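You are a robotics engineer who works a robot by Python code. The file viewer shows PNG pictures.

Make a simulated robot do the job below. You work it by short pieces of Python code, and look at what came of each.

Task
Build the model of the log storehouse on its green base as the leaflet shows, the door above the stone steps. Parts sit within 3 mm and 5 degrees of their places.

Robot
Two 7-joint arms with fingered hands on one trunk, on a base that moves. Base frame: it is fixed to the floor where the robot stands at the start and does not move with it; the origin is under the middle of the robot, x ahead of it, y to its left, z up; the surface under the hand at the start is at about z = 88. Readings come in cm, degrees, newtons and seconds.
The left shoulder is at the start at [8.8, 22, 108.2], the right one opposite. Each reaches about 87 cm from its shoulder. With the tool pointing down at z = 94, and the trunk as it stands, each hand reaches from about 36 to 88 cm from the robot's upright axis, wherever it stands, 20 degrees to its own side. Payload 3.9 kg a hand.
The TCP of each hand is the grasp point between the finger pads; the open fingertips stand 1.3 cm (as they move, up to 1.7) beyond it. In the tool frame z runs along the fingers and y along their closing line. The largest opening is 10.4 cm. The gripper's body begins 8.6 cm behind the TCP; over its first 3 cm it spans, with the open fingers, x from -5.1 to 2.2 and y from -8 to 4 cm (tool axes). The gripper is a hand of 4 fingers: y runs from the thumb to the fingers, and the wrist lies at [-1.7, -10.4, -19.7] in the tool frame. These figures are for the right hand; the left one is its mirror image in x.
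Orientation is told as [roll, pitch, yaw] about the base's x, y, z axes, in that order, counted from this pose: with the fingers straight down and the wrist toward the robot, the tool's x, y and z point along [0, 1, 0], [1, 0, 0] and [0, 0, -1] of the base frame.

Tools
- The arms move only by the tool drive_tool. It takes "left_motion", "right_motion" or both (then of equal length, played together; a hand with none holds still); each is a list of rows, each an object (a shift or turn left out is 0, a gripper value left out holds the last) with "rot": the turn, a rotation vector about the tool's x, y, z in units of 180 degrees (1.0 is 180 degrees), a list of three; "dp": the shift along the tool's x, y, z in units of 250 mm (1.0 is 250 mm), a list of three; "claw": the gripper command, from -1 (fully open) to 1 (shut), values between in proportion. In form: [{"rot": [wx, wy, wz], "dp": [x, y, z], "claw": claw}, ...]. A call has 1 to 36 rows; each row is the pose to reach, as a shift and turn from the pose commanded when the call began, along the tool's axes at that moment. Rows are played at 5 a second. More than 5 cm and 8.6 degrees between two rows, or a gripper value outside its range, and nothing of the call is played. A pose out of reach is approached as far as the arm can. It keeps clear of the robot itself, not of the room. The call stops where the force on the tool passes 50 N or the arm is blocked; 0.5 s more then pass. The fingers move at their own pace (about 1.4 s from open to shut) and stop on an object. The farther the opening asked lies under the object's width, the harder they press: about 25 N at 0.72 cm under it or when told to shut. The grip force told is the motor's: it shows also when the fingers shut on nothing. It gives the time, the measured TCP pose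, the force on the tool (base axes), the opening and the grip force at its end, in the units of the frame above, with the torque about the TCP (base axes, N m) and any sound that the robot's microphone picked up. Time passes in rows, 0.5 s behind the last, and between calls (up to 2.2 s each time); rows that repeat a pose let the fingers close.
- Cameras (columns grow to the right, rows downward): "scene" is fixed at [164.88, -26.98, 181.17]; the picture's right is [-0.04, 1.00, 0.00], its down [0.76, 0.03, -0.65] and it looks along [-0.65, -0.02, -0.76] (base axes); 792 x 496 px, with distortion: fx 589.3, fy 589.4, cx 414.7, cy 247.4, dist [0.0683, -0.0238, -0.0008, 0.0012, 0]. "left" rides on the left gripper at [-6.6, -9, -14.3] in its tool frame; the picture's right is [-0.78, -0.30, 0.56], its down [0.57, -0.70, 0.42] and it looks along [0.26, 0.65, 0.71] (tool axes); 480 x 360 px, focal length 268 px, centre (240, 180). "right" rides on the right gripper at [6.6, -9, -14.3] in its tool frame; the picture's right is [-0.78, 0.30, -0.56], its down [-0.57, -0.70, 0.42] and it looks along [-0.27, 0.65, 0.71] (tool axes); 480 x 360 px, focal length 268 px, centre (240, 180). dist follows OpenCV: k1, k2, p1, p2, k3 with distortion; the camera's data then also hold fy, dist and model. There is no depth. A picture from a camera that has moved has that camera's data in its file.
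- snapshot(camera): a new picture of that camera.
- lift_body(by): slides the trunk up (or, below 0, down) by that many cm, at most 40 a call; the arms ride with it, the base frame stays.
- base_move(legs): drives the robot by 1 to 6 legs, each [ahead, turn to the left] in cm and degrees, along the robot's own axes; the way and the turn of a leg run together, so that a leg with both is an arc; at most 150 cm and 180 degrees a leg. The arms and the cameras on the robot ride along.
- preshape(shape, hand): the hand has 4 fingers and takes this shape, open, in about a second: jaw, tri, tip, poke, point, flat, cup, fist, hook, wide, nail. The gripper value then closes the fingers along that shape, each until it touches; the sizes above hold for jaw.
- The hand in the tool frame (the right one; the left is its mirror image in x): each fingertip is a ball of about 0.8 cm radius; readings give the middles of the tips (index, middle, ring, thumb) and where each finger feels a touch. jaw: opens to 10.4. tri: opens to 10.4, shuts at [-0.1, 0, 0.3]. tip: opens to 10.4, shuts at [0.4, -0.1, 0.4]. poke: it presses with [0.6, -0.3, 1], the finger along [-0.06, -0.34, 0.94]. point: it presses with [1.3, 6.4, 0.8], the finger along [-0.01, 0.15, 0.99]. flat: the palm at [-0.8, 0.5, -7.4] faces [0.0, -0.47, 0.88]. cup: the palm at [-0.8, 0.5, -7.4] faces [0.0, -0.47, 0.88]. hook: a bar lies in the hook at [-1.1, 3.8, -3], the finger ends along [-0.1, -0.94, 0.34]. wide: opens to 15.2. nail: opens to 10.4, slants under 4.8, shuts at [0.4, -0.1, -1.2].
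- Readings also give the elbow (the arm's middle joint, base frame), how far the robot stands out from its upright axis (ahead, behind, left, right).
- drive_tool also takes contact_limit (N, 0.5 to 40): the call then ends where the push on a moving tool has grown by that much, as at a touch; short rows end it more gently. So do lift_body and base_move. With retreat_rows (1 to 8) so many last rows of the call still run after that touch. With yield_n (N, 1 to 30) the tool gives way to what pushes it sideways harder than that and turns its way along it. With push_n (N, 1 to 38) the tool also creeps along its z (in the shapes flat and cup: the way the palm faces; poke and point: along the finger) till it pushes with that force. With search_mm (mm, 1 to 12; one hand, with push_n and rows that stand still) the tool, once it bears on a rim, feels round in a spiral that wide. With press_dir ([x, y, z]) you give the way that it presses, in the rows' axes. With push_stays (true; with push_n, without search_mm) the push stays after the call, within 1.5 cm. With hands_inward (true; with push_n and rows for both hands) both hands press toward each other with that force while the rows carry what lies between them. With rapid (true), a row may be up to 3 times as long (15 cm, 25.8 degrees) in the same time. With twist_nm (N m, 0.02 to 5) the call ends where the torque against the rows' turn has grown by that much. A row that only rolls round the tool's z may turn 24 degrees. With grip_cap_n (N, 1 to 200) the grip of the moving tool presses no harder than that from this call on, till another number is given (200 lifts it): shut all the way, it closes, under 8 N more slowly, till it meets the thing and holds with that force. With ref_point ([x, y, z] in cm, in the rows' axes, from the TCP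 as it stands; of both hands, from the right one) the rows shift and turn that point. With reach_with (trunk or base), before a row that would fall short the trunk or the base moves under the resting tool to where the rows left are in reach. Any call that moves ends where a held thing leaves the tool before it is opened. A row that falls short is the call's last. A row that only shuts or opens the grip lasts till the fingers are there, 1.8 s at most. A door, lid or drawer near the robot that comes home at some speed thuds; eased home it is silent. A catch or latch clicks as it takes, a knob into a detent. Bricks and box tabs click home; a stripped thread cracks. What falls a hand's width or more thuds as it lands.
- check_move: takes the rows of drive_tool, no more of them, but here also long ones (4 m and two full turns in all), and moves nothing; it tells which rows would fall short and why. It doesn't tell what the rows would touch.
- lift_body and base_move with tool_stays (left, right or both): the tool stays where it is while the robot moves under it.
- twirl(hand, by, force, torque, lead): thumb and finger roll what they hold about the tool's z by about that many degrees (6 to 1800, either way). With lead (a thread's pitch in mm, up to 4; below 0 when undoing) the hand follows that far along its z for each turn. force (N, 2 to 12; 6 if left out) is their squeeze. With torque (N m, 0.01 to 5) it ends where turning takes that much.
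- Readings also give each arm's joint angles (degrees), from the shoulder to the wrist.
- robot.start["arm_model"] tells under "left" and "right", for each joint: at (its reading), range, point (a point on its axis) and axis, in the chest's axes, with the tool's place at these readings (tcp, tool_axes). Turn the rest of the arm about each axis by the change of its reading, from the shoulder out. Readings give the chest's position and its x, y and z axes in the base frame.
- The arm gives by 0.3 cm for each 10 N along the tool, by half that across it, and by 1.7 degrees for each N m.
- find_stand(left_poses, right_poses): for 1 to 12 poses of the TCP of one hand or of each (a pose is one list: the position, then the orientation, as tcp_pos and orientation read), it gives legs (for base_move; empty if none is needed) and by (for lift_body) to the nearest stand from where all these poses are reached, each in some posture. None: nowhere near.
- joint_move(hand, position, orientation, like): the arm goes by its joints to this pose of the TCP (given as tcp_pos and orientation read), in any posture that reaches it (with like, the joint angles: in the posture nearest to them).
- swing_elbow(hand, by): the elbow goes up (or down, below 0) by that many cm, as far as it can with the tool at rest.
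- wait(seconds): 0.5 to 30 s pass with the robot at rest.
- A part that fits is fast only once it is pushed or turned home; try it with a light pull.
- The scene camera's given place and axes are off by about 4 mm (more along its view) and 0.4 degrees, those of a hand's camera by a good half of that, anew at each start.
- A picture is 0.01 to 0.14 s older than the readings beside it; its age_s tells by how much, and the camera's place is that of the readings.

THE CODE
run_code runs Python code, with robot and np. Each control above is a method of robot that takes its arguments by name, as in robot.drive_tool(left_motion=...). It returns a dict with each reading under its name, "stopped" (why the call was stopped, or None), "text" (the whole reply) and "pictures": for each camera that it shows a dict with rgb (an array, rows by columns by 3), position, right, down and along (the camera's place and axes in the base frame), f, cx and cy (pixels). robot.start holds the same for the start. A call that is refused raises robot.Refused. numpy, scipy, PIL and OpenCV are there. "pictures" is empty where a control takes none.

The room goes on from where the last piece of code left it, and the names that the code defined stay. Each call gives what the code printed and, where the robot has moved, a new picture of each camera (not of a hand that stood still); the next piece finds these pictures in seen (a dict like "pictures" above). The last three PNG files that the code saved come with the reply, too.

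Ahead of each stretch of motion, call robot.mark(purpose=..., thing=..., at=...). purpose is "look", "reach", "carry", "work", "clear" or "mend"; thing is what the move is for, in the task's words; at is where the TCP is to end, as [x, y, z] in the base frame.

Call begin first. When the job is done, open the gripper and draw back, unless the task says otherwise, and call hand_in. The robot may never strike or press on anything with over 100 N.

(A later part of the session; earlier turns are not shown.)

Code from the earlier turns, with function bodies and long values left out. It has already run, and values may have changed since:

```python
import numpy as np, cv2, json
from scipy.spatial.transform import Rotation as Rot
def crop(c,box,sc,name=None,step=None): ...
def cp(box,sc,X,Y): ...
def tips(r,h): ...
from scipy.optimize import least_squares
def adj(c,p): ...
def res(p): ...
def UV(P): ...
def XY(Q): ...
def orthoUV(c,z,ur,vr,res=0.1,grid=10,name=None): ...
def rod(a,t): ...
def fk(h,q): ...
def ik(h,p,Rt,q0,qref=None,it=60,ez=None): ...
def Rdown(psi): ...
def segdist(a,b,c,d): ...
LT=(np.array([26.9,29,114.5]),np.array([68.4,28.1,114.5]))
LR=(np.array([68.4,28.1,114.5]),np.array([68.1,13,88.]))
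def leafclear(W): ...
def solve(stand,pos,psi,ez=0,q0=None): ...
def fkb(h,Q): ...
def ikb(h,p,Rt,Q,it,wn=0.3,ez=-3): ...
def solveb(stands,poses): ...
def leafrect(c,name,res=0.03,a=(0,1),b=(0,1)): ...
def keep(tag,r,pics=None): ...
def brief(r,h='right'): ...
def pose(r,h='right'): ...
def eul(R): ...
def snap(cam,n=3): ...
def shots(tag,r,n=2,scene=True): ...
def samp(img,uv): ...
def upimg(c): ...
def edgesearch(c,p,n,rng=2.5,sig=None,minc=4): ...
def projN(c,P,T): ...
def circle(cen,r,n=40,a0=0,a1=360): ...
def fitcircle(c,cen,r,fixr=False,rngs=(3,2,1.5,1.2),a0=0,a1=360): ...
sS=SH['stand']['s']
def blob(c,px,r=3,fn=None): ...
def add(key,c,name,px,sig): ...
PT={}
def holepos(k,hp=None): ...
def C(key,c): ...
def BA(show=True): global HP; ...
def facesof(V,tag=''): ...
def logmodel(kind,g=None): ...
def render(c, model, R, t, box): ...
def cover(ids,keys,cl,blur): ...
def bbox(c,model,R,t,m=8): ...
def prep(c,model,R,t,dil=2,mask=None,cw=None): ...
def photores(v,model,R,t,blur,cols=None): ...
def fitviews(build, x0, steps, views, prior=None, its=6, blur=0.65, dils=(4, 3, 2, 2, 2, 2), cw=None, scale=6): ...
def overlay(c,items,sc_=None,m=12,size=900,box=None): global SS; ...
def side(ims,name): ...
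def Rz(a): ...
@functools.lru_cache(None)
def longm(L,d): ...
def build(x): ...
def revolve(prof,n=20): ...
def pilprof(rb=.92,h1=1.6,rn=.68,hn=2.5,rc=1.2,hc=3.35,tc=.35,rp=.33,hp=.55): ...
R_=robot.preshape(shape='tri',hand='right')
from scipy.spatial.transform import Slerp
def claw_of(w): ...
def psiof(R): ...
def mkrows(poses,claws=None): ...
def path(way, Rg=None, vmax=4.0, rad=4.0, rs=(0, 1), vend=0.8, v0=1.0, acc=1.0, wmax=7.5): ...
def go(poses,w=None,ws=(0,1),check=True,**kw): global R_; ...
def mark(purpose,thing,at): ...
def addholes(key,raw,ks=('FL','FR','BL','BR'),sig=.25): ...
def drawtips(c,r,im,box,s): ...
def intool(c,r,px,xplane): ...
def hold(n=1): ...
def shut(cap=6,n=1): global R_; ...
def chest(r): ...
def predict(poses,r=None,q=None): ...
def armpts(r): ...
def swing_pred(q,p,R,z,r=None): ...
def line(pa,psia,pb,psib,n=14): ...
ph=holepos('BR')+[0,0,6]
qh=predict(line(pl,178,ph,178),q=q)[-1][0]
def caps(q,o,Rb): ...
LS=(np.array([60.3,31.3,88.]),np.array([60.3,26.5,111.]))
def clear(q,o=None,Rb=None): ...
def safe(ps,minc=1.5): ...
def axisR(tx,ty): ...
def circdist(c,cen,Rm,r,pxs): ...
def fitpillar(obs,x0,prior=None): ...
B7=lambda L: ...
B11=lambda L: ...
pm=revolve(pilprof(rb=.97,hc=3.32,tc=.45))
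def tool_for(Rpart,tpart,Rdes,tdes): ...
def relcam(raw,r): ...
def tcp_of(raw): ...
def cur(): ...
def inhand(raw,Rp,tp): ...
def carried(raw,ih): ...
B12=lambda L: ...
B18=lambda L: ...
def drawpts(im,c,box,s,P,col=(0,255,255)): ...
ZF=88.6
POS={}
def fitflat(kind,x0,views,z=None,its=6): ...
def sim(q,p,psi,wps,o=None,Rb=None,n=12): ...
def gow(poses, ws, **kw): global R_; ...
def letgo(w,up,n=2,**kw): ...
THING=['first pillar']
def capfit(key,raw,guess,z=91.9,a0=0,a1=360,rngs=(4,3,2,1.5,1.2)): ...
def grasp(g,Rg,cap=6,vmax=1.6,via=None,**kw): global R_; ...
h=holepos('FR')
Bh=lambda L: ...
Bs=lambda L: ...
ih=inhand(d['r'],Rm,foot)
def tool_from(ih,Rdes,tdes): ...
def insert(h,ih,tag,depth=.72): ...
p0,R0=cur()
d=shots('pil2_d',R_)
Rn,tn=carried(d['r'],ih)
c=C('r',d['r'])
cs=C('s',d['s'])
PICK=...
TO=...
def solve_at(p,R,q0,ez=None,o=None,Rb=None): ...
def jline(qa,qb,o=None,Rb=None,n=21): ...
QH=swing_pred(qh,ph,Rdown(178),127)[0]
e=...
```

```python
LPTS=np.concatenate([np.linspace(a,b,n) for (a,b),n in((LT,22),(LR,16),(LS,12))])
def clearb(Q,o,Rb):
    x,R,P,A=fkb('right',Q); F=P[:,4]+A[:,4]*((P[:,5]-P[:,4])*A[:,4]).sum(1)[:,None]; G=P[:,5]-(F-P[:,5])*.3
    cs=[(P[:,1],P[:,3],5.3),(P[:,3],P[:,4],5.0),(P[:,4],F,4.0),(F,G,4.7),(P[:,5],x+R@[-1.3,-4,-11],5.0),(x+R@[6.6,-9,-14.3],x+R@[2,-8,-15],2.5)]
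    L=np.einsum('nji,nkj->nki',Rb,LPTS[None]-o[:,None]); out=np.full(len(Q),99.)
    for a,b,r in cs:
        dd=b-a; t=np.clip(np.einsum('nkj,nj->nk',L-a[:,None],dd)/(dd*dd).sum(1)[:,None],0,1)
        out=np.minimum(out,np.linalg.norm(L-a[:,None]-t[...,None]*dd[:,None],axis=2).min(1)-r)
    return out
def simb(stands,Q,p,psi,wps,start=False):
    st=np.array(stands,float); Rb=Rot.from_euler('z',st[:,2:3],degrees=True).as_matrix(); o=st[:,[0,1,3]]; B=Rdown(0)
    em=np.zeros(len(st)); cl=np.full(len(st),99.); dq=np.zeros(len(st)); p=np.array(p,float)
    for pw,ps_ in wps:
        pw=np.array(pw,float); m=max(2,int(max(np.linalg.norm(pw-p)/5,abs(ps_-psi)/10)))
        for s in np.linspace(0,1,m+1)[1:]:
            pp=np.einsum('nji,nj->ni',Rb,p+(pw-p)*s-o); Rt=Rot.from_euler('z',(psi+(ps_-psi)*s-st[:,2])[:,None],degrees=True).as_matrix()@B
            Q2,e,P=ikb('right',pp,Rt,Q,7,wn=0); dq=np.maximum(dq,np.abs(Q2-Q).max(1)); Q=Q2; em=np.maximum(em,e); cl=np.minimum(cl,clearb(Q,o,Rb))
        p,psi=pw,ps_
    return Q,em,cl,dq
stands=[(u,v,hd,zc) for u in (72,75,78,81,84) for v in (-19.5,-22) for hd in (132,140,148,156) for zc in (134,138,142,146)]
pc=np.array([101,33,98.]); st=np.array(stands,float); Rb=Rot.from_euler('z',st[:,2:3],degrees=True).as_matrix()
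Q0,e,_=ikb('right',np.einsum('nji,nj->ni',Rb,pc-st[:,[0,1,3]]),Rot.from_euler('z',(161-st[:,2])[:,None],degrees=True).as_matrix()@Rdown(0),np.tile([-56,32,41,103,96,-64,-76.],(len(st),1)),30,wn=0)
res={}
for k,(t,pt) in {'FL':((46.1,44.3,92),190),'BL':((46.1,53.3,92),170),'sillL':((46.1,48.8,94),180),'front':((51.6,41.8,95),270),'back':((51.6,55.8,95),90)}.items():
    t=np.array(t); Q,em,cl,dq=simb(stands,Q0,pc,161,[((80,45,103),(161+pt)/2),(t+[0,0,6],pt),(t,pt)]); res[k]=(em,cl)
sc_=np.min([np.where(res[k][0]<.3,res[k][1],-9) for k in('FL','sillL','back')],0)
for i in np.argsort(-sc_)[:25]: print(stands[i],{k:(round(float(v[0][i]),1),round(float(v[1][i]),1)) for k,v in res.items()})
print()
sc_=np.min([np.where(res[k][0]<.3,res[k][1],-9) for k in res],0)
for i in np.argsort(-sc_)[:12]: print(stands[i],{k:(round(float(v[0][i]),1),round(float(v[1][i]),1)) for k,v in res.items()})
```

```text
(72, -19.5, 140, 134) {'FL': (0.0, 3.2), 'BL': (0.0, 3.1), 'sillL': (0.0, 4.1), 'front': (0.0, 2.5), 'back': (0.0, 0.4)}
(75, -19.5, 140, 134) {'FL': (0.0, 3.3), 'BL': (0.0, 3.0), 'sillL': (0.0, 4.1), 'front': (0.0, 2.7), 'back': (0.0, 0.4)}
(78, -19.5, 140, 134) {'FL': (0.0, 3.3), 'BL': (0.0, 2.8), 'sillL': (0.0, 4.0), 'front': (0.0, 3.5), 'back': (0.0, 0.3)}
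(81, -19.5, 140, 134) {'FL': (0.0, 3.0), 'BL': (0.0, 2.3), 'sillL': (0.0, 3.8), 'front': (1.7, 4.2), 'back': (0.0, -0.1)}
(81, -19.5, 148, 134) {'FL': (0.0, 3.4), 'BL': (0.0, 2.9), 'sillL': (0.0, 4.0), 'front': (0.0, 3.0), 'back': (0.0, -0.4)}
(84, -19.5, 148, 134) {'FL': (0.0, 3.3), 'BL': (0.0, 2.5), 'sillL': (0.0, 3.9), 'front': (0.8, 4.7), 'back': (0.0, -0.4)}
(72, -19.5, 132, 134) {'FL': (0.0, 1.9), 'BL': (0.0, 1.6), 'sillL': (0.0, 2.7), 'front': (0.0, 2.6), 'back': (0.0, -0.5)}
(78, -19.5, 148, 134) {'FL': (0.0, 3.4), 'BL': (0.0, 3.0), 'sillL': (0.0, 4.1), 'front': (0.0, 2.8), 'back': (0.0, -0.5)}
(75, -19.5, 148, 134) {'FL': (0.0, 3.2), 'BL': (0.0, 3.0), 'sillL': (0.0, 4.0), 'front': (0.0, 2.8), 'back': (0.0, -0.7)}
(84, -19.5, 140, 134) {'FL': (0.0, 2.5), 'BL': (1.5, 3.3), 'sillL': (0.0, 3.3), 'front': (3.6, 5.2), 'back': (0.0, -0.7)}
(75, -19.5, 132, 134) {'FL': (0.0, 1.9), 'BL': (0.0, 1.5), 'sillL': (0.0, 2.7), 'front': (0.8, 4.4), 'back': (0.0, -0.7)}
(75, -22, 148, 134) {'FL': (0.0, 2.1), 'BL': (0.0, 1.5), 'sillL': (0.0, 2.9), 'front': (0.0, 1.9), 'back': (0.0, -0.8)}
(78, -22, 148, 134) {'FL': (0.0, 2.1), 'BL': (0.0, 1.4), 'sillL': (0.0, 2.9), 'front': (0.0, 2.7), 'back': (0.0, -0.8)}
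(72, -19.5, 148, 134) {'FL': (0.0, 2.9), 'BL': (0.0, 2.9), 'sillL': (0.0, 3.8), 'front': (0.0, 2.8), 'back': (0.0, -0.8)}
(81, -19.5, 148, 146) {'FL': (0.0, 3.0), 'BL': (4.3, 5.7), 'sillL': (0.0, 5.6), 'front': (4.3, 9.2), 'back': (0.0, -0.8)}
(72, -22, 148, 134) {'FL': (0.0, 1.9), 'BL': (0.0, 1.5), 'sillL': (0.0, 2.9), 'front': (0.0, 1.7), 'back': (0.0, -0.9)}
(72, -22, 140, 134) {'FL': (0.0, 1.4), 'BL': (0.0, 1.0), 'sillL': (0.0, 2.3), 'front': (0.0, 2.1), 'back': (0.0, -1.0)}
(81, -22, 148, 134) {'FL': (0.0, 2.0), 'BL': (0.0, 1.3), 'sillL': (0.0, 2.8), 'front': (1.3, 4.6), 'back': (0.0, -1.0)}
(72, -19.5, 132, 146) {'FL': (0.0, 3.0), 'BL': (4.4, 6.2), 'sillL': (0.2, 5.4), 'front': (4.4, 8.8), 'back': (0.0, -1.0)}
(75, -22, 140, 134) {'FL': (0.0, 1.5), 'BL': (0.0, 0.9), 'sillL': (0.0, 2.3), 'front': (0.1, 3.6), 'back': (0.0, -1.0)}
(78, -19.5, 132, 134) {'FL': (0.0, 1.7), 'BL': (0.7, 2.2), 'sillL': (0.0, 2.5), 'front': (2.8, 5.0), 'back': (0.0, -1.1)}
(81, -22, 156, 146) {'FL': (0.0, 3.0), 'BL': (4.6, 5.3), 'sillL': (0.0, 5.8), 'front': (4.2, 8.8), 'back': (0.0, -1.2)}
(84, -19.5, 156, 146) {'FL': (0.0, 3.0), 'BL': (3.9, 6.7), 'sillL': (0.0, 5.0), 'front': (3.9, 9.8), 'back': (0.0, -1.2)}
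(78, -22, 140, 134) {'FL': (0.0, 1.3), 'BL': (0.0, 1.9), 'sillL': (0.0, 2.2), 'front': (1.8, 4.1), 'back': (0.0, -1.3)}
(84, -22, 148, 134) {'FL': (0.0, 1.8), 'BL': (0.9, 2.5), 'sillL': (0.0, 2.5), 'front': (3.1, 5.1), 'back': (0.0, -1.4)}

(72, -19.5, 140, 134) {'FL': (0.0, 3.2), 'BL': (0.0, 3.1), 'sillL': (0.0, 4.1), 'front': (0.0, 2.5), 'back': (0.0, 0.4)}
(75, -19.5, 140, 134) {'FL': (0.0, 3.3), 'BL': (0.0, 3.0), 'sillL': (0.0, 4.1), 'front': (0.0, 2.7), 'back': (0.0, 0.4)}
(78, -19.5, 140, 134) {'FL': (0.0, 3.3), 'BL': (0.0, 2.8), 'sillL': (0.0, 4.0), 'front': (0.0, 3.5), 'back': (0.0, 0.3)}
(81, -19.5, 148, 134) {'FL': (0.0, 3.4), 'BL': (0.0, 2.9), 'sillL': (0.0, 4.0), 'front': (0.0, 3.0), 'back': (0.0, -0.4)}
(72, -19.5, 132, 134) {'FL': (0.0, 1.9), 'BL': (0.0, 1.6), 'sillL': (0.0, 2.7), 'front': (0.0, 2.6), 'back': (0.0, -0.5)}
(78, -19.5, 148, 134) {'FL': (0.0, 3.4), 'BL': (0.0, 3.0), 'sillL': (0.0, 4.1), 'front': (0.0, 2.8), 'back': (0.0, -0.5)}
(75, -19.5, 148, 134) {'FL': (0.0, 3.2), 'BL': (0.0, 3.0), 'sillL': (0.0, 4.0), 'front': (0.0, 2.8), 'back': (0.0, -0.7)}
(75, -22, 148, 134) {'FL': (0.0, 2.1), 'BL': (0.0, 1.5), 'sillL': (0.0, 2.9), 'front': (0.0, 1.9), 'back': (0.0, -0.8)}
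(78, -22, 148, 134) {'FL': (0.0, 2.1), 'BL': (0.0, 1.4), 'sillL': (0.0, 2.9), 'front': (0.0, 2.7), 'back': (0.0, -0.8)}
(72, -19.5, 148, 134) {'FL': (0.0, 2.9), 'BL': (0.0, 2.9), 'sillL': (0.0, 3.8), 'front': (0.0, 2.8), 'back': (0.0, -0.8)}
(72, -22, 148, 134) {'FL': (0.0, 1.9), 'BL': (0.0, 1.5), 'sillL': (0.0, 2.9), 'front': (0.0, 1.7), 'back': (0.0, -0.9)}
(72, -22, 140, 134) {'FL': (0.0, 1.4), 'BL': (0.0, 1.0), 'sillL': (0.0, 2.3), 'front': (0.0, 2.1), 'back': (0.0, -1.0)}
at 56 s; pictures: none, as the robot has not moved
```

```python
o_,Rb_=chest(R_); HD0=np.degrees(np.arctan2(Rb_[1,0],Rb_[0,0])); print(o_,HD0)
def rotabout(p,a): 
    p=np.array(p,float); c=np.r_[o_[:2],0]; return Rz(a)@(p-c)+c
QH=swing_pred(qh,ph,Rdown(178),127)[0]
for k,(p,psi) in PICK.items():
    t,pt=TO[k[:3]]; t=np.array(t,float); s=k
    for dl in (0,20,35,50,65,80):
        pr=rotabout(p,dl); ps_=psi+dl; up=np.array([0,0,8.]); st=[(o_[0],o_[1],HD0,o_[2])]
        qa,e1,c1,dq1=simb(st,QH[None],ph,178,[(ph+[0,0,5],178),(pr+up,ps_),(pr,ps_)])
        qb,e2,c2,dq2=simb(st,qa,pr,ps_,[(pr+up,ps_),(t+[0,0,8],pt)])
        qc,e3,c3,dq3=simb(st,qb,t+[0,0,8],pt,[(t,pt)])
        ok=max(e1[0],e2[0],e3[0])<.3
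        s+=' | %d:%s'%(dl,('dq%d c%.1f j6 %d j7 %d'%(max(dq1[0],dq2[0]),c3[0],qa[0,5],qa[0,6])) if ok else 'x')
    print(s)
```

```text
[ 72.55571156 -21.95862518 134.64      ] 139.68937587081314
pil3 | 0:x | 20:x | 35:x | 50:x | 65:dq17 c3.9 j6 -39 j7 -55 | 80:dq13 c4.0 j6 -49 j7 -52
pil4 | 0:x | 20:x | 35:x | 50:x | 65:dq12 c3.9 j6 -33 j7 -46 | 80:dq8 c4.0 j6 -43 j7 -43
sillA | 0:x | 20:x | 35:dq19 c5.8 j6 -20 j7 -2 | 50:dq12 c5.8 j6 -35 j7 -14 | 65:dq10 c5.7 j6 -44 j7 -23 | 80:dq10 c5.6 j6 -48 j7 -33
sillB | 0:x | 20:dq23 c6.4 j6 -31 j7 76 | 35:dq22 c6.5 j6 -38 j7 62 | 50:dq24 c6.3 j6 -36 j7 48 | 65:x | 80:x
doorB | 0:x | 20:x | 35:dq18 c4.3 j6 -38 j7 -70 | 50:dq19 c4.8 j6 -52 j7 -64 | 65:dq15 c5.0 j6 -61 j7 -66 | 80:dq11 c5.0 j6 -67 j7 -73
doorM | 0:dq15 c4.2 j6 -97 j7 -152 | 20:x | 35:x | 50:x | 65:x | 80:x
doorT | 0:x | 20:x | 35:x | 50:x | 65:x | 80:x
shortA | 0:dq30 c2.2 j6 -29 j7 107 | 20:dq27 c2.8 j6 -44 j7 77 | 35:dq28 c2.7 j6 -46 j7 66 | 50:dq17 c2.5 j6 -41 j7 54 | 65:x | 80:x
shortB | 0:x | 20:dq27 c2.6 j6 -32 j7 79 | 35:dq26 c2.7 j6 -40 j7 62 | 50:dq24 c2.6 j6 -41 j7 51 | 65:dq15 c2.5 j6 -33 j7 33 | 80:x
shortC | 0:x | 20:x | 35:dq26 c2.9 j6 -16 j7 28 | 50:dq24 c3.2 j6 -28 j7 15 | 65:dq20 c3.4 j6 -32 j7 -8 | 80:x
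longA | 0:x | 20:dq34 c7.4 j6 -42 j7 92 | 35:dq40 c7.7 j6 -49 j7 73 | 50:dq28 c7.6 j6 -51 j7 61 | 65:dq14 c7.5 j6 -49 j7 53 | 80:dq11 c7.1 j6 -43 j7 43
longB | 0:x | 20:dq16 c6.4 j6 -20 j7 -28 | 35:dq13 c6.9 j6 -37 j7 -32 | 50:dq10 c6.8 j6 -47 j7 -37 | 65:dq9 c6.8 j6 -53 j7 -45 | 80:dq10 c6.8 j6 -57 j7 -56
longC | 0:x | 20:x | 35:dq15 c6.4 j6 -35 j7 -67 | 50:dq10 c6.8 j6 -47 j7 -59 | 65:dq7 c6.8 j6 -56 j7 -61 | 80:dq9 c6.9 j6 -62 j7 -70
longD | 0:x | 20:x | 35:x | 50:dq62 c7.1 j6 -22 j7 87 | 65:dq30 c7.7 j6 -34 j7 51 | 80:dq17 c7.7 j6 -40 j7 36
longE | 0:x | 20:dq19 c6.7 j6 -5 j7 29 | 35:dq18 c7.3 j6 -21 j7 23 | 50:dq23 c7.5 j6 -29 j7 9 | 65:x | 80:x
longF | 0:x | 20:dq47 c6.0 j6 -38 j7 145 | 35:dq24 c7.1 j6 -61 j7 128 | 50:dq23 c7.5 j6 -73 j7 116 | 65:dq23 c7.5 j6 -75 j7 107 | 80:x
gabA | 0:x | 20:dq28 c7.5 j6 -20 j7 -3 | 35:dq31 c7.9 j6 -29 j7 0 | 50:x | 65:x | 80:x
gabB | 0:x | 20:dq23 c7.0 j6 -58 j7 101 | 35:x | 50:x | 65:x | 80:x
roof | 0:x | 20:dq28 c13.5 j6 4 j7 -47 | 35:x | 50:dq39 c13.5 j6 -22 j7 53 | 65:dq28 c13.5 j6 -37 j7 32 | 80:dq11 c13.5 j6 -42 j7 21
at 56 s; pictures: none, as the robot has not moved
```

```python
def leave(w,way,Rg,n=2,w2=None,rs=(.1,.85),rad=5,minc=1.5,**kw):
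    p0,R0=cur(); ps=[(p0,R0)]*n+path([p0+[0,0,way[0]]]+list(way[1:]),Rg,v0=.5,rs=rs,rad=rad,**kw)
    safe(ps,minc); ws=[w]*len(ps)
    if w2 is not None:
        k=len(ps); ws=list(np.interp(np.arange(k),[n+4,max(n+5,k-5)],[w,w2]))
    gow(ps,ws)
Rg=Rdown(125); g=np.r_[POS['pil3'][:2],ZF+2.35]-Rg@[.08,.15,0]
THING[0]='third pillar'; mark('reach',THING[0],g)
leave(3.4,[9,[100,36,103],g+[-3,2,11],g+[0,0,4.5]],Rg)
d=shots('pil3_hover',R_); print('tcp',cur()[0].round(2),'aim',(g+[0,0,4.5]).round(2))
```

```text
pred q [-55.  12.  78.  85.  91. -83. -77.] err 0.0 clear 3.3 rows 27 max dq 7.0
t 63.0 stop None | uv [125.06  16.06  95.38] ori [-0.2, -0.2, 82.6] psi 125.2 F [0.4, 0.0, 0.1] w 3.52 gf 0.1 
   q [-52.2, 12.0, 81.3, 85.2, 88.0, -85.8, -78.1] elbow [104. -12. 118.] base [38.39, -64.92, 97.4] chest [38.59, -65.28, 134.67]
   tips [[0.92, 2.49, 0.4], [-1.1, 2.51, 0.26], [-3.01, -0.69, -5.4], [0.0, -2.62, 0.32]] {}
tcp [124.97  16.18  95.42] aim [124.93  16.04  95.45]
at 63 s; pictures: scene, right
```

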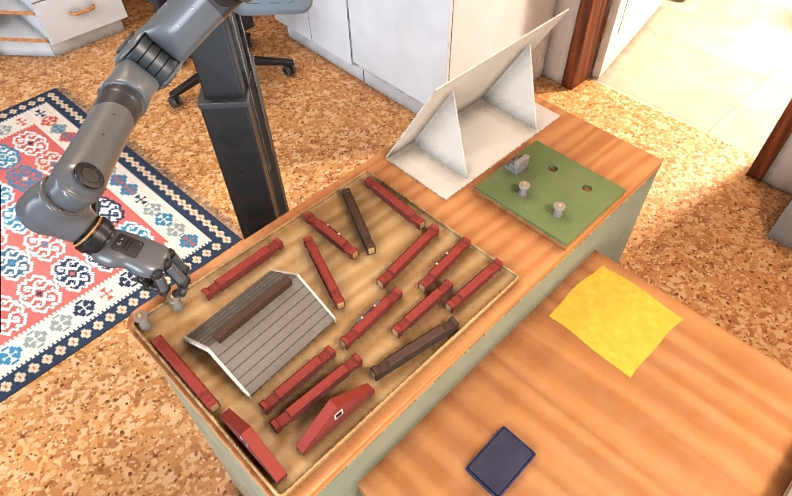

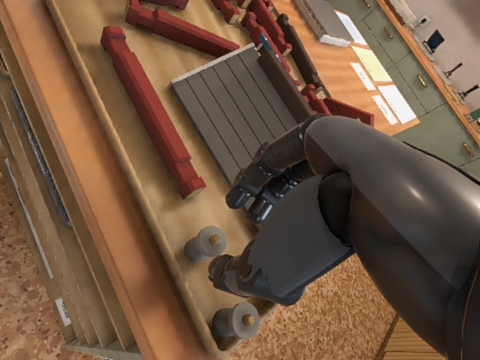

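```python
for k,n in(('pil3','cap3'),('pil4','cap4')):
    x,m,px=capfit('r',d['r'],POS[k]); print(x.round(2),round(m,2)); add('r',d['r'],n,px,.4)
    xs,m,pxs=capfit('s',sS,POS[k],a0=-200,a1=20,rngs=(1.5,1.2,1)); print(xs.round(2),round(m,2)); add('s',sS,n,pxs,.35)
BA(); print(PT['cap3'],PT['cap4'])
x,m,px=capfit('r',d['r'],PT['cap3'],z=91.95); print(x)
assert np.linalg.norm(x[:2]-POS['pil3'][:2])<.4 and m<.25
g=np.r_[x[:2],ZF+2.4]-Rg@[.08,.15,0]
grasp(g,Rg)
d=shots('pil3_grip',R_); c=C('r',d['r'])
side([overlay(c,[(pm,np.eye(3),np.r_[x[:2],ZF+.03])],10,box=(195,195,270,270))],'a.png')
```

```text
[124.66  16.13   1.2 ] 0.23
[124.75  16.09   1.2 ] 0.09
[130.79  15.88   1.2 ] 0.09
[130.91  15.57   1.2 ] 0.12
cost 10.0 n 71
s [ 0.17  0.23  0.73  0.26 -0.33 -0.08] +- [0.29 0.3  0.2  0.14 0.12 0.09]
r [ 0.02  0.01 -0.16  0.25  0.04 -0.21] +- [0.09 0.11 0.15 0.11 0.12 0.14]
l [-0.03 -0.06 -0.11 -0.07  0.06 -0.07] +- [0.14 0.16 0.15 0.17 0.18 0.16]
house [5.158e+01 4.881e+01 9.034e+01 6.000e-02] +- [0.13 0.07 0.11 0.13]
outliers []
[124.69594758  16.19646812  91.8604205 ] [130.81704445  15.84202573  92.02871818]
[124.68160431  16.38754807   1.19907699]
t 65.7 stop None | uv [124.87  16.08  90.97] ori [0.1, 0.1, 82.0] psi 124.6 F [0.4, 0.0, 0.4] w 0.92 gf 3.7 
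   q [-49.3, 12.6, 78.8, 79.6, 85.8, -82.6, -81.8] elbow [103. -11. 117.] base [38.39, -64.92, 97.4] chest [38.6, -65.26, 134.67]
   tips [[0.89, 1.27, 0.47], [-1.14, 1.2, 0.41], [-3.01, -0.73, -5.49], [-0.03, -1.37, 0.38]] {'right_touch': [[0.44, 0.91, 0.15], [-0.67, 0.86, 0.19], None, [0.01, -0.73, 0.16]]}
   at [124.76  16.18  90.99] aim [124.83  16.31  91.  ]
at 66 s; pictures: scene, right, a.png
```

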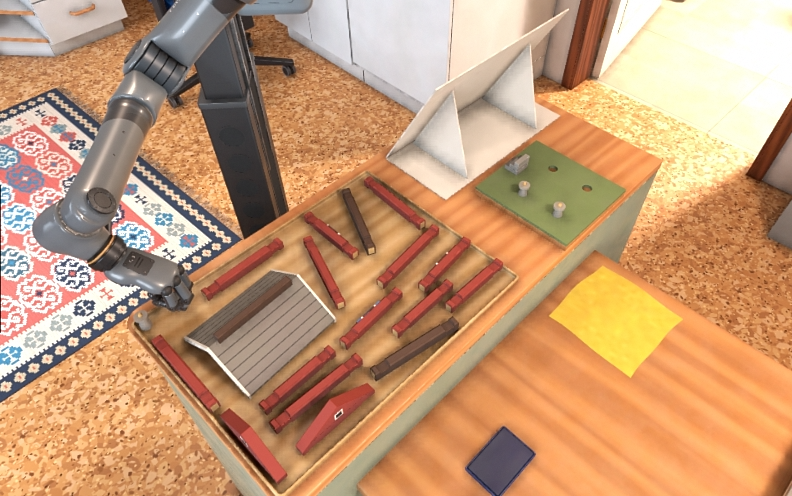

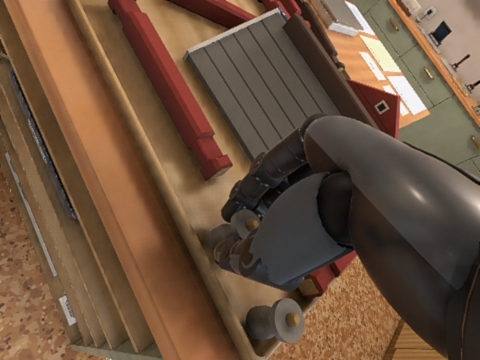

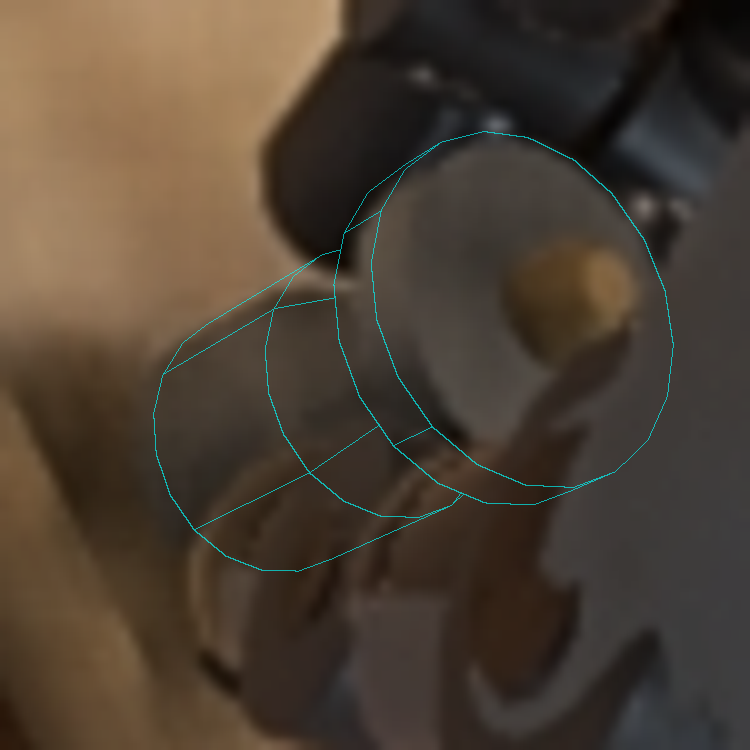

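```python
def trial(ps1,finals,zs=(0,3,5,7,9,12)):
    pr=predict(ps1); q=pr[-1][0]; p,R=ps1[-1]; z0=pr[-1][2][3,2]
    print('to via: err %.1f clear %.1f elbow z %.0f'%(max(a[1] for a in pr),min(clear(a[0]) for a in pr),z0),q.round(0),len(ps1))
    for dz in zs:
        q1=swing_pred(q,p,R,z0+dz)[0] if dz else q; ps=[]; pa,Ra=p,R
        for pb,Rb in finals:
            sl=Slerp([0,1],Rot.from_matrix([Ra,Rb])); n=max(2,int(max(np.linalg.norm(pb-pa)/3,np.degrees(Rot.from_matrix(Rb@Ra.T).magnitude())/7)))
            ps+=[(pa+(pb-pa)*t,sl(t).as_matrix()) for t in np.linspace(0,1,n+1)[1:]]; pa,Ra=pb,Rb
        p2=predict(ps,q=q1); print('  swing',dz,'err %.1f clear %.1f'%(max(a[1] for a in p2),min(clear(a[0]) for a in p2)),p2[-1][0].round(0))
p0,R0=cur(); h=holepos('BL')
for psi in (170,190,205):
    ps1=path([p0+[0,0,8],[112,29,104],[85,45,102],h+[11,0,10]],Rdown(psi),rad=6,rs=(.05,.9),v0=.6)
    trial(ps1,[(h+[0,0,7],Rdown(psi)),(h+[0,0,1.6],Rdown(psi))],(0,4,7))
```

```text
to via: err 0.0 clear 6.4 elbow z 117 [ 20.  44.   6.  76.  63. -74. -39.] 25
  swing 0 err 0.0 clear -2.3 [ 39.  33.  -7.  46.  59. -59. -46.]
  swing 4 err 0.0 clear -0.0 [ 40.  40. -21.  47.  72. -54. -42.]
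  swing 7 err 0.0 clear 1.4 [ 41.  43. -30.  48.  80. -51. -41.]
to via: err 0.0 clear 6.9 elbow z 120 [ 30.  47.   2.  62.  74. -82. -62.] 25
  swing 0 err 2.0 clear 2.3 [ 49.  40. -30.  34.  91. -63. -70.]
  swing 4 err 1.9 clear 3.8 [ 57.  35. -30.  16.  92. -64. -79.]
  swing 7 err 2.0 clear 3.9 [ 58.  35. -31.  15.  92. -64. -80.]
to via: err 0.0 clear 6.7 elbow z 123 [ 40.  47.  -3.  48.  78. -90. -80.] 25
  swing 0 err 4.8 clear 5.0 [ 62.  33. -31.   8.  91. -73. -95.]
  swing 4 err 4.8 clear 5.0 [ 62.  33. -31.   8.  91. -73. -95.]
  swing 7 err 4.9 clear 4.5 [ 60.  35. -31.  14.  91. -74. -92.]
at 66 s; pictures: none, as the robot has not moved
```

```python
for k,psis in(('BL',(180,184)),('FL',(205,215,225))):
  h=holepos(k)
  for psi in psis:
    print(k,psi); ps1=path([p0+[0,0,8],[112,29,104],[85,45,102],h+[11,2,10]],Rdown(psi),rad=6,rs=(.05,.9),v0=.6)
    trial(ps1,[(h+[0,0,7],Rdown(psi)),(h+[0,0,1.6],Rdown(psi))],(0,5))
```

```text
BL 180
to via: err 0.0 clear 6.7 elbow z 120 [ 30.  46.   3.  62.  70. -78. -55.] 25
  swing 0 err 0.0 clear 0.2 [ 49.  33.  -8.  29.  67. -62. -64.]
  swing 5 err 0.0 clear 2.2 [ 50.  39. -30.  31.  88. -57. -62.]
BL 184
to via: err 0.0 clear 6.8 elbow z 120 [ 32.  46.   2.  58.  72. -79. -60.] 25
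  swing 0 err 0.6 clear 1.5 [ 54.  37. -28.  23.  88. -60. -70.]
  swing 5 err 0.5 clear 3.1 [ 54.  38. -31.  23.  91. -60. -70.]
FL 205
to via: err 0.0 clear 6.9 elbow z 118 [ 20.  47.   2.  79.  79. -89. -66.] 24
  swing 0 err 0.0 clear -2.5 [ 34.  35. -10.  58.  72. -76. -70.]
  swing 5 err 0.0 clear 0.6 [ 37.  43. -26.  59.  87. -69. -68.]
FL 215
to via: err 0.0 clear 6.5 elbow z 119 [ 25.  47.  -0.  73.  81. -94. -75.] 24
  swing 0 err 0.0 clear -2.0 [ 41.  34. -12.  48.  75. -81. -82.]
  swing 5 err 0.0 clear 0.8 [ 43.  41. -30.  48.  91. -75. -81.]
FL 225
to via: err 0.0 clear 6.1 elbow z 120 [ 30.  47.  -3.  67.  83. -99. -85.] 24
  swing 0 err 0.0 clear 0.3 [ 50.  32. -16.  31.  76. -85. -97.]
  swing 5 err 0.0 clear 2.1 [ 52.  37. -34.  32.  94. -81. -96.]
at 66 s; pictures: none, as the robot has not moved
```

```python
h=holepos('BL'); Rg=Rdown(180); mark('carry',THING[0],h+[0,0,1.6])
go(safe(path([p0+[0,0,8],[112,29,104],[85,45,102],h+[9,0,9]],Rg,rad=6,rs=(.05,.9),v0=.6)))
p0,R0=cur(); trial([(p0,R0)],[(h+[0,0,7],Rg),(h+[0,0,1.6],Rg)],(5,7,9))
```

```text
pred q [ 27.  44.   2.  67.  68. -76. -51.] err 0.0 clear 5.3 rows 25 max dq 7.0
t 71.2 stop None | uv [55.04 53.12 99.52] ori [-0.1, -0.1, 137.4] psi 180.0 F [0.1, 0.3, 0.1] w 0.87 gf 5.6 
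   q [26.8, 42.9, 3.8, 67.8, 66.5, -77.0, -50.8] elbow [ 82.  24. 118.] base [38.39, -64.92, 97.4] chest [38.57, -65.06, 134.55]
   tips [[0.89, 1.27, 0.47], [-1.09, 1.21, 0.34], [-2.98, -0.44, -6.43], [-0.04, -1.28, 0.24]] {'right_touch': [[0.55, 0.91, 0.15], [-0.67, 0.77, 0.31], None, [-0.04, -0.7, 0.14]]} torque [-0.04, -0.01, -0.01]
to via: err 0.0 clear 4.9 elbow z 118 [ 27.  43.   4.  68.  66. -77. -51.] 1
  swing 5 err 0.0 clear 1.6 [ 48.  39. -26.  35.  84. -58. -60.]
  swing 7 err 0.0 clear 2.3 [ 49.  41. -33.  35.  90. -56. -60.]
  swing 9 err 0.0 clear 3.0 [ 50.  43. -40.  35.  96. -54. -60.]
at 71 s; pictures: scene, right
```

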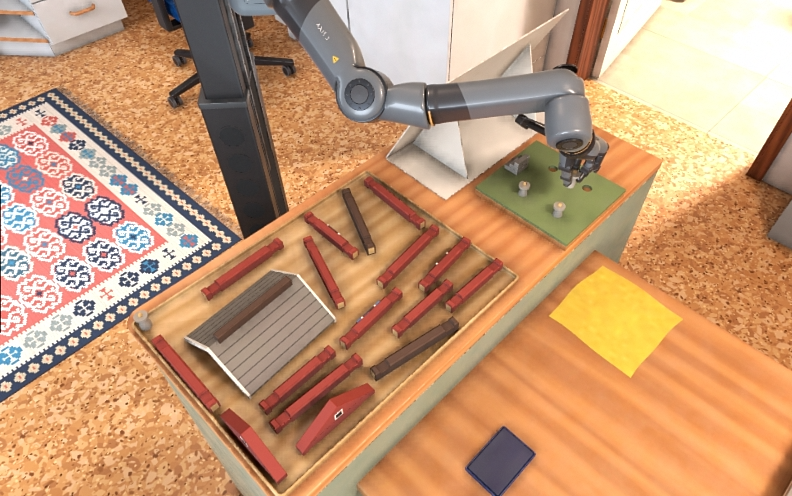

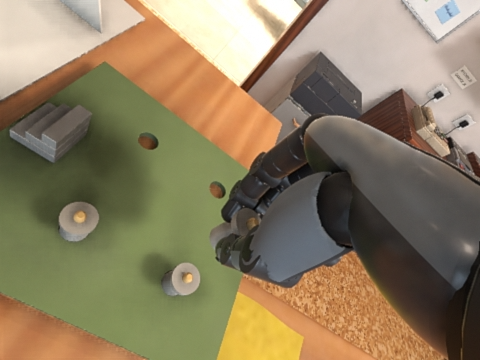

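```python
d=shots('pil3_via',R_); addholes('r',d['r'],('FL','BL'))
for k in('FR','BR'):
    x,m,px=capfit('r',d['r'],holepos(k),z=92.95); print(k,x.round(2),round(m,2)); add('r',d['r'],'top'+k,px,.3)
    x,m,px=capfit('s',d['s'],holepos(k),z=92.95,a0=-190,a1=30,rngs=(1.5,1.2,1)); print('  s',x.round(2),round(m,2)); add('s',d['s'],'top'+k,px,.3)
BA(); print(PT['topFR'],PT['topBR'])
c=C('r',d['r']); cs=C('s',d['s']); side([crop(c,(195,195,270,270),11,None,10),crop(cs,(550,155,595,195),16,None,10)],'a.png')
R_=robot.swing_elbow(hand='right',by=8); brief(R_)
```

```text
FL [46.06 44.22  1.04] 0.05
BL [46.09 53.24  1.04] 0.07
FR [57.13 44.26  1.21] 0.09
  s [57.17 44.38  1.2 ] 0.18
BR [57.12 53.31  1.2 ] 0.08
  s [57.07 53.34  1.2 ] 0.06
cost 10.8 n 77
s [ 0.21  0.22  0.7   0.26 -0.31 -0.07] +- [0.28 0.3  0.2  0.14 0.12 0.09]
r [ 0.03  0.03 -0.15  0.24  0.01 -0.15] +- [0.09 0.1  0.15 0.1  0.12 0.12]
l [-0.02 -0.07 -0.12 -0.06  0.07 -0.05] +- [0.14 0.16 0.15 0.17 0.18 0.16]
house [51.59 48.81 90.35  0.1 ] +- [0.13 0.07 0.11 0.12]
outliers []
[57.10739729 44.33373951 92.87460857] [57.14077223 53.36233407 93.01097032]
t 72.6 stop None | uv [55.06 53.07 99.47] ori [0.1, -0.2, 137.5] psi 180.1 F [0.1, 0.5, 1.0] w 0.87 gf 6.0 
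   q [31.6, 64.4, -29.1, 68.6, 97.5, -58.2, -48.0] elbow [ 87.  27. 126.] base [38.39, -64.92, 97.4] chest [38.6, -65.09, 134.7]
at 73 s; pictures: scene, a.png
```

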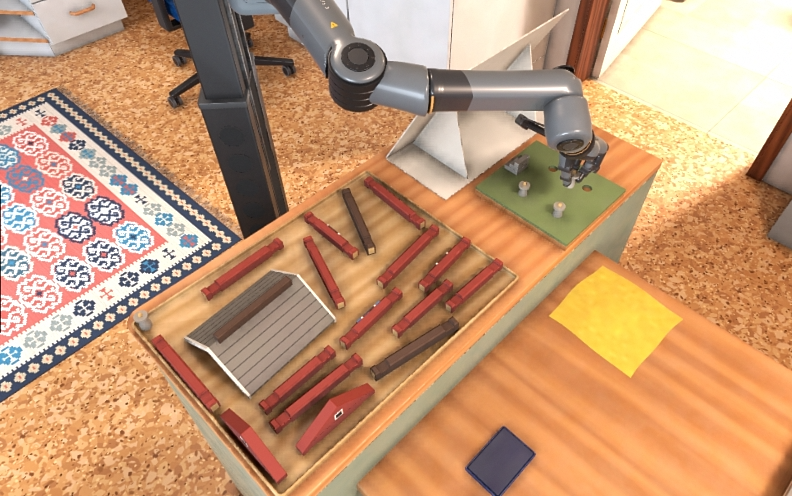

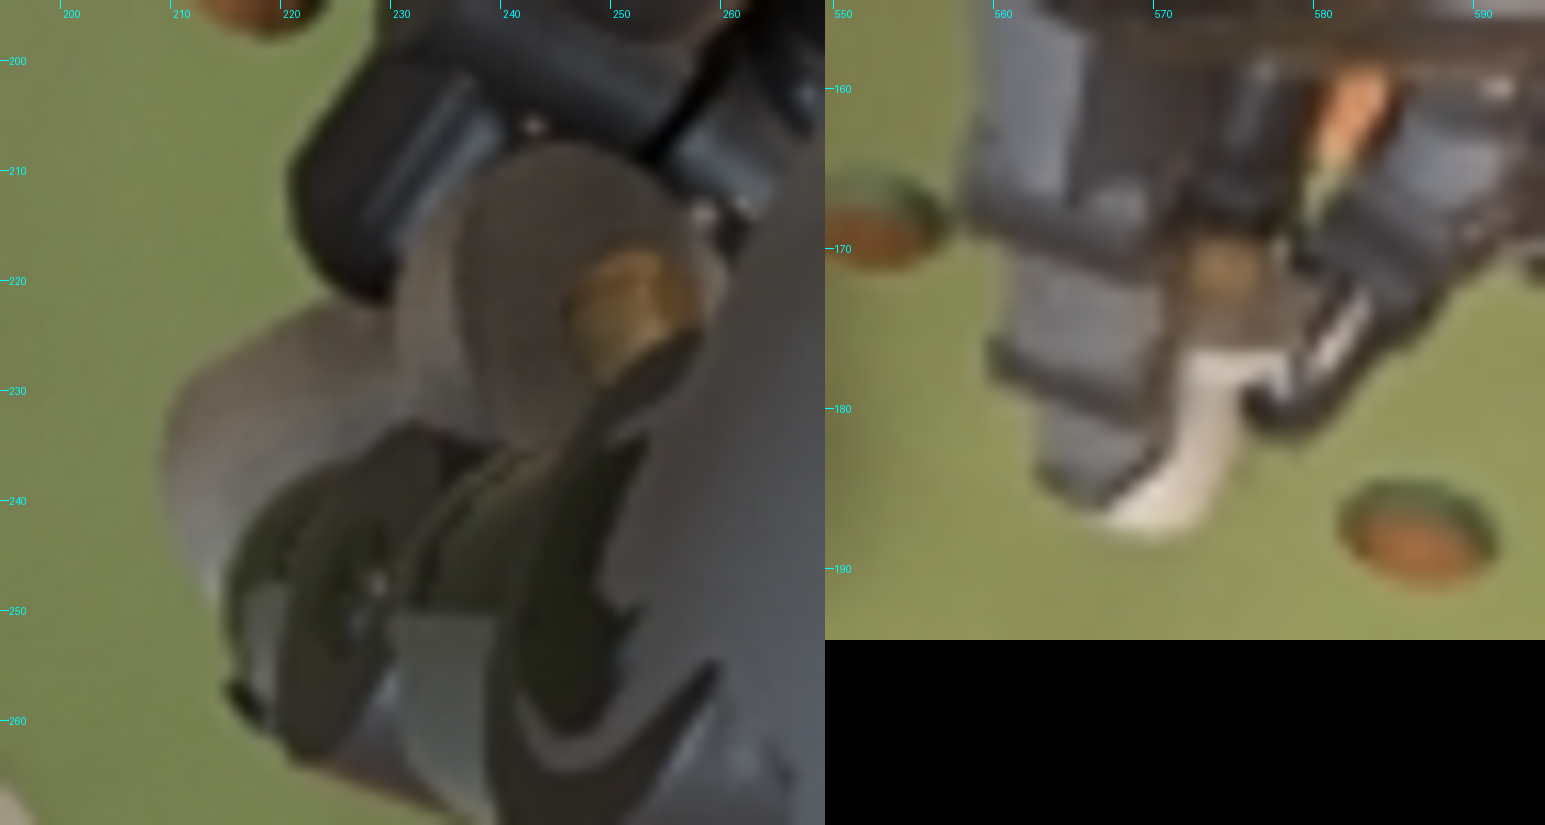

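```python
Bs=lambda L:[cp((550,155),16,p[0]-825,p[1]) for p in L]
p0,R0=tcp_of(d['r'])
obs=[(c,3.32,1.2,Bh([(560,143),(500,160),(460,230),(457,300),(478,390),(515,450),(640,168),(705,235)])),(c,2.87,1.2,Bh([(395,290),(395,360),(425,210)])),(c,0.0,.97,Bh([(162,470),(170,415),(172,535),(205,598)])),(c,3.75,0,Bh([(634,314)])),
     (cs,3.75,0,Bs([(1226,272)])),(cs,0,.97,Bs([(1155,540),(1115,531),(1195,525)])),(cs,3.32,1.2,Bs([(1235,353),(1195,348),(1280,345)]))]
x,f=fitpillar(obs,np.r_[p0+R0@[-.07,.17,.36],1.,2.]); Rm=axisR(x[3],x[4]); foot=x[:3]-2*Rm[:,2]; print(x.round(2),f.round(1),'neck in tool',(R0.T@(x[:3]-p0)).round(2))
it=(pm,Rm,foot); side([overlay(c,[it],11,box=(195,195,270,270)),overlay(cs,[it],16,box=(550,155,595,195))],'a.png')
ih=inhand(d['r'],Rm,foot); h=holepos('BL')
pg,Rg=tool_from(ih,np.eye(3),h+[0,0,.5])
go(safe(path([pg+[0,0,5.5],pg],Rg,rad=4,vmax=2.5,vend=.35,acc=.5,rs=(0,.7))))
d=shots('pil3_b',R_); Rn,tn=carried(d['r'],ih); print('foot-hole',(tn-h).round(2),'axis',Rn[:,2].round(3))
c=C('r',d['r']); cs=C('s',d['s']); box=(195,215,245,265); im=crop(c,box,16,None,10); drawpts(im,c,box,16,circle(h,1.03,36)[0]); 
box2=(565,165,610,205); im2=crop(cs,box2,16,None,10); drawpts(im2,cs,box2,16,circle(h,1.03,24)[0]); side([im,im2],'b.png')
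```

```text
[54.8  53.29 99.12 -4.49  3.73] [-0.  -0.2 -0.7 -0.9 -0.5 -0.4  0.4  0.4  0.4  0.9  0.1 -0.3 -0.  -0.1
  0.3  1.7 -0.7 -0.1 -0.4 -0.  -0.2 -0.1 -0.3 -0.1 -0.3 -0.1  0.2  0.3] neck in tool [-0.11  0.2   0.3 ]
pred q [ 40.  48. -34.  52.  92. -49. -55.] err 0.0 clear 3.7 rows 8 max dq 4.0
t 74.7 stop None | uv [46.24 53.18 93.08] ori [-4.0, -4.6, 137.8] psi 180.4 F [-0.4, 0.5, -0.4] w 1.09 gf 5.6 
   q [40.1, 47.6, -32.2, 51.1, 91.4, -49.8, -56.1] elbow [ 78.  26. 122.] base [38.39, -64.92, 97.4] chest [38.58, -65.06, 134.7]
   tips [[0.89, 1.27, 0.47], [-1.09, 1.21, 0.34], [-2.98, -0.44, -6.43], [-0.03, -1.28, 0.19]] {'right_touch': [[0.5, 0.92, 0.14], [-0.66, 0.81, 0.32], None, [-0.09, -0.64, 0.17]]} torque [0.02, 0.0, -0.02]
foot-hole [-0.12 -0.16  0.44] axis [0.    0.001 1.   ]
at 75 s; pictures: scene, right, a.png, b.png
```

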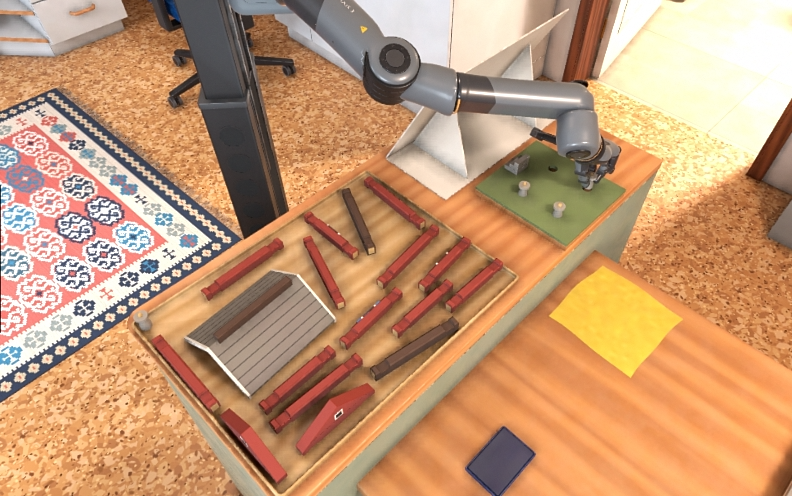

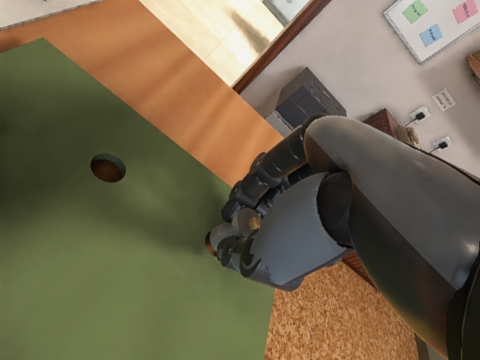

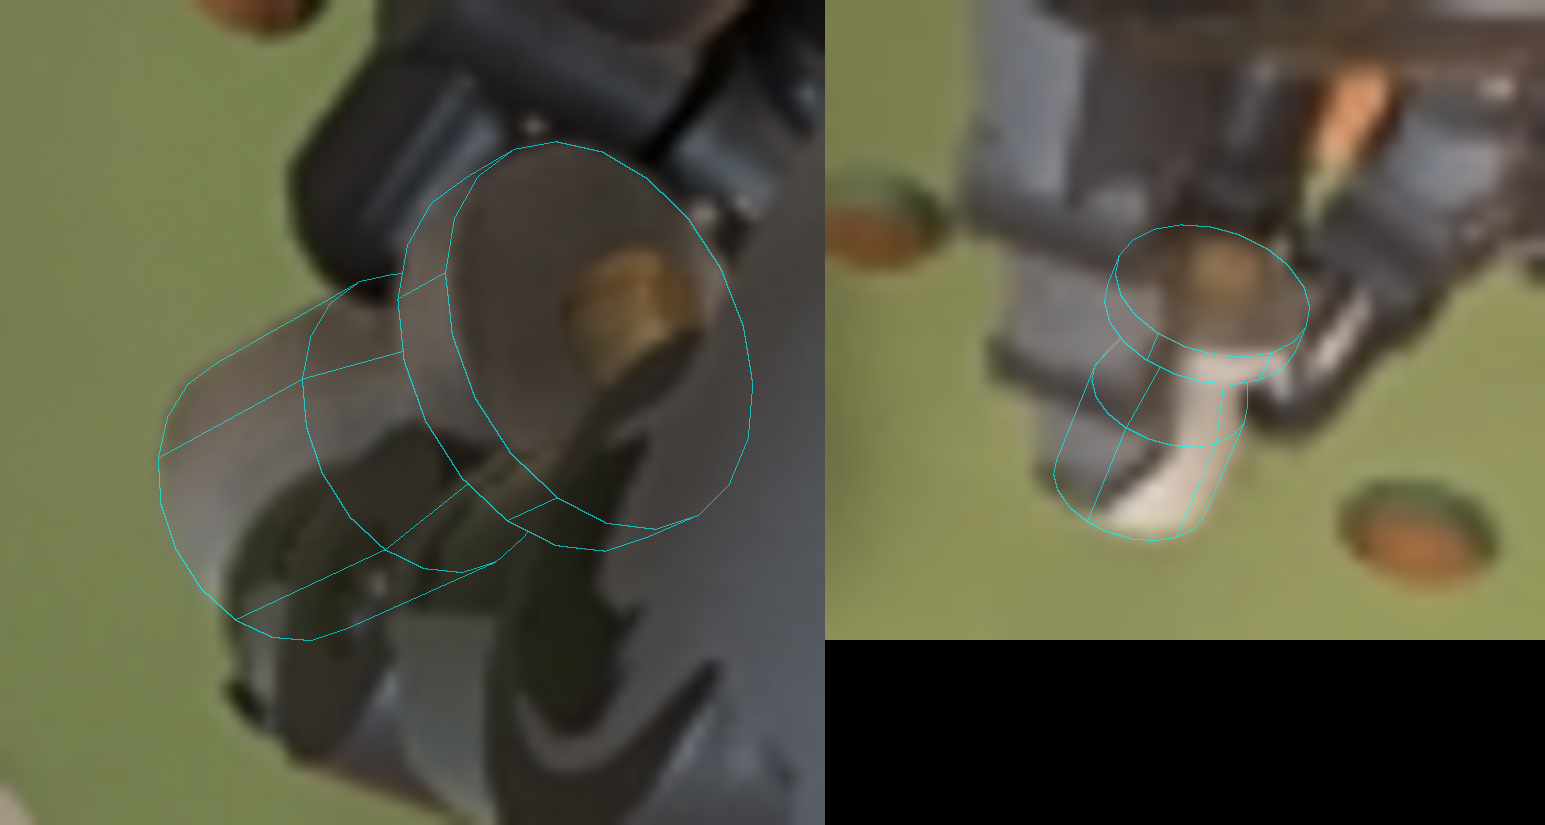

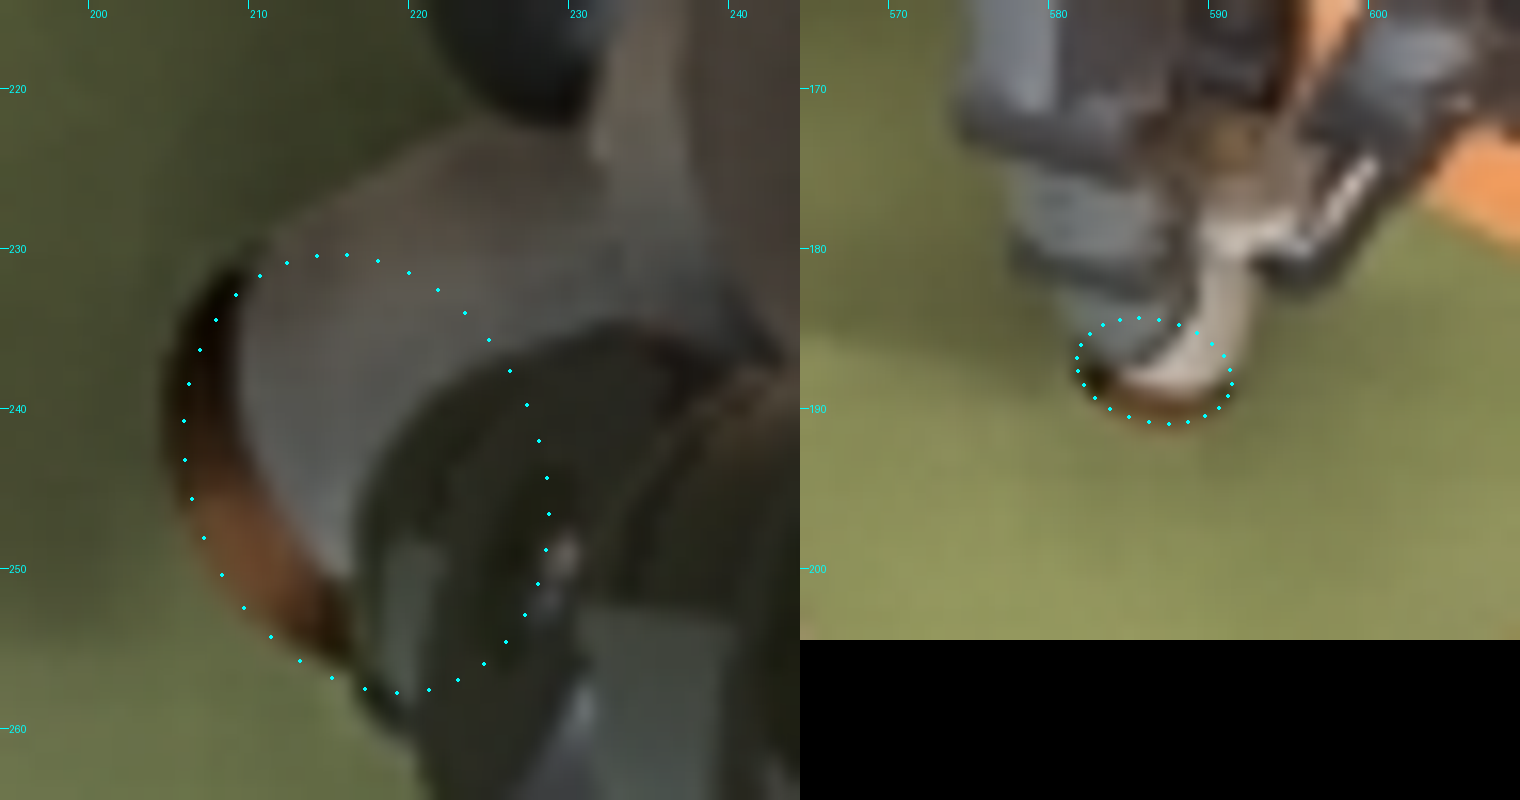

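```python
def rimfit(c,cen,r,pxs):
    o=least_squares(lambda x:np.r_[circdist(c,np.r_[x,cen[2]],np.eye(3),r,np.array(pxs)),(x-cen[:2])/.3],cen[:2],diff_step=1e-4); return o.x,o.fun.round(1)
Bq=lambda L:[cp((195,215),16,*p) for p in L]; Bq2=lambda L:[cp((565,165),16,p[0]-800,p[1]) for p in L]
hc,f=rimfit(c,h,1.03,Bq([(162,400),(175,325),(220,270),(175,500),(215,585),(280,642),(340,668)])); print('hole in cam',hc.round(2),f)
print('FL in cam',fitcircle(c,holepos('FL'),1.03)[0].round(2),holepos('FL').round(2),h.round(2))
fc,f=rimfit(c,tn,.97,Bq([(237,380),(243,300),(255,460),(290,525),(340,572)])); print('foot in cam',fc.round(2),tn.round(2),f)
fs,f=rimfit(cs,tn,.97,Bq2([(1180,393),(1145,388),(1120,374),(1215,385),(1236,360)])); print('foot in scene',fs.round(2),f)
```

```text
hole in cam [46.06 53.16] [-0.1  0.2 -0.1 -0.1  0.2 -0.  -0.1 -0.1 -0.5]
FL in cam [46.03 44.12  1.05] [46.1  44.3  90.35] [46.08 53.3  90.35]
foot in cam [45.93 53.16] [45.96 53.14 90.79] [-0.1  0.  -0.   0.1 -0.  -0.1  0. ]
foot in scene [45.97 53.25] [ 0.1  0.1 -0.1  0.1  0.1  0.   0.4]
at 75 s; pictures: none, as the robot has not moved
```

```python
def lower(e,D,limit=3,step=.25,**kw):
    p0,R0=cur(); zs=np.r_[.1,np.arange(.3,D-.1,step),D]
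    go([(p0+np.r_[e,-z],R0) for z in zs],contact_limit=limit,**kw); print('went',(cur()[0]-p0).round(2))
lower([.12,.02],1.2)
d=shots('pil3_c',R_); Rn,tn=carried(d['r'],ih); print('foot-hole',(tn-h).round(2))
side([crop(d['r'],(195,215,245,265),16),crop(d['s'],(565,165,610,205),16)],'b.png')
```

```text
t 76.2 stop stopped in row 5 (right hand): the force on the tool changed by as much as was asked; the commanded pose now lies on the row's line, as far along as the tool got | uv [46.45 53.28 92.48] ori [-4.0, -4.5, 137.8] psi 180.4 F [-0.8, 0.7, 1.5] w 0.87 gf 5.9 
   q [40.1, 47.2, -31.9, 50.1, 91.5, -49.8, -57.0] elbow [ 78.  26. 122.] base [38.39, -64.92, 97.4] chest [38.59, -65.05, 134.7]
   tips [[0.89, 1.27, 0.47], [-1.1, 1.04, 0.27], [-2.98, -0.44, -6.43], [0.07, -1.26, 0.33]] {'right_touch': [[0.49, 0.96, 0.25], [-0.74, 0.83, 0.4], None, [0.01, -0.61, 0.29]]} torque [0.04, 0.01, 0.0]
went [ 0.19  0.16 -0.52]
foot-hole [ 0.07  0.01 -0.08]
at 76 s; pictures: scene, right, b.png
```

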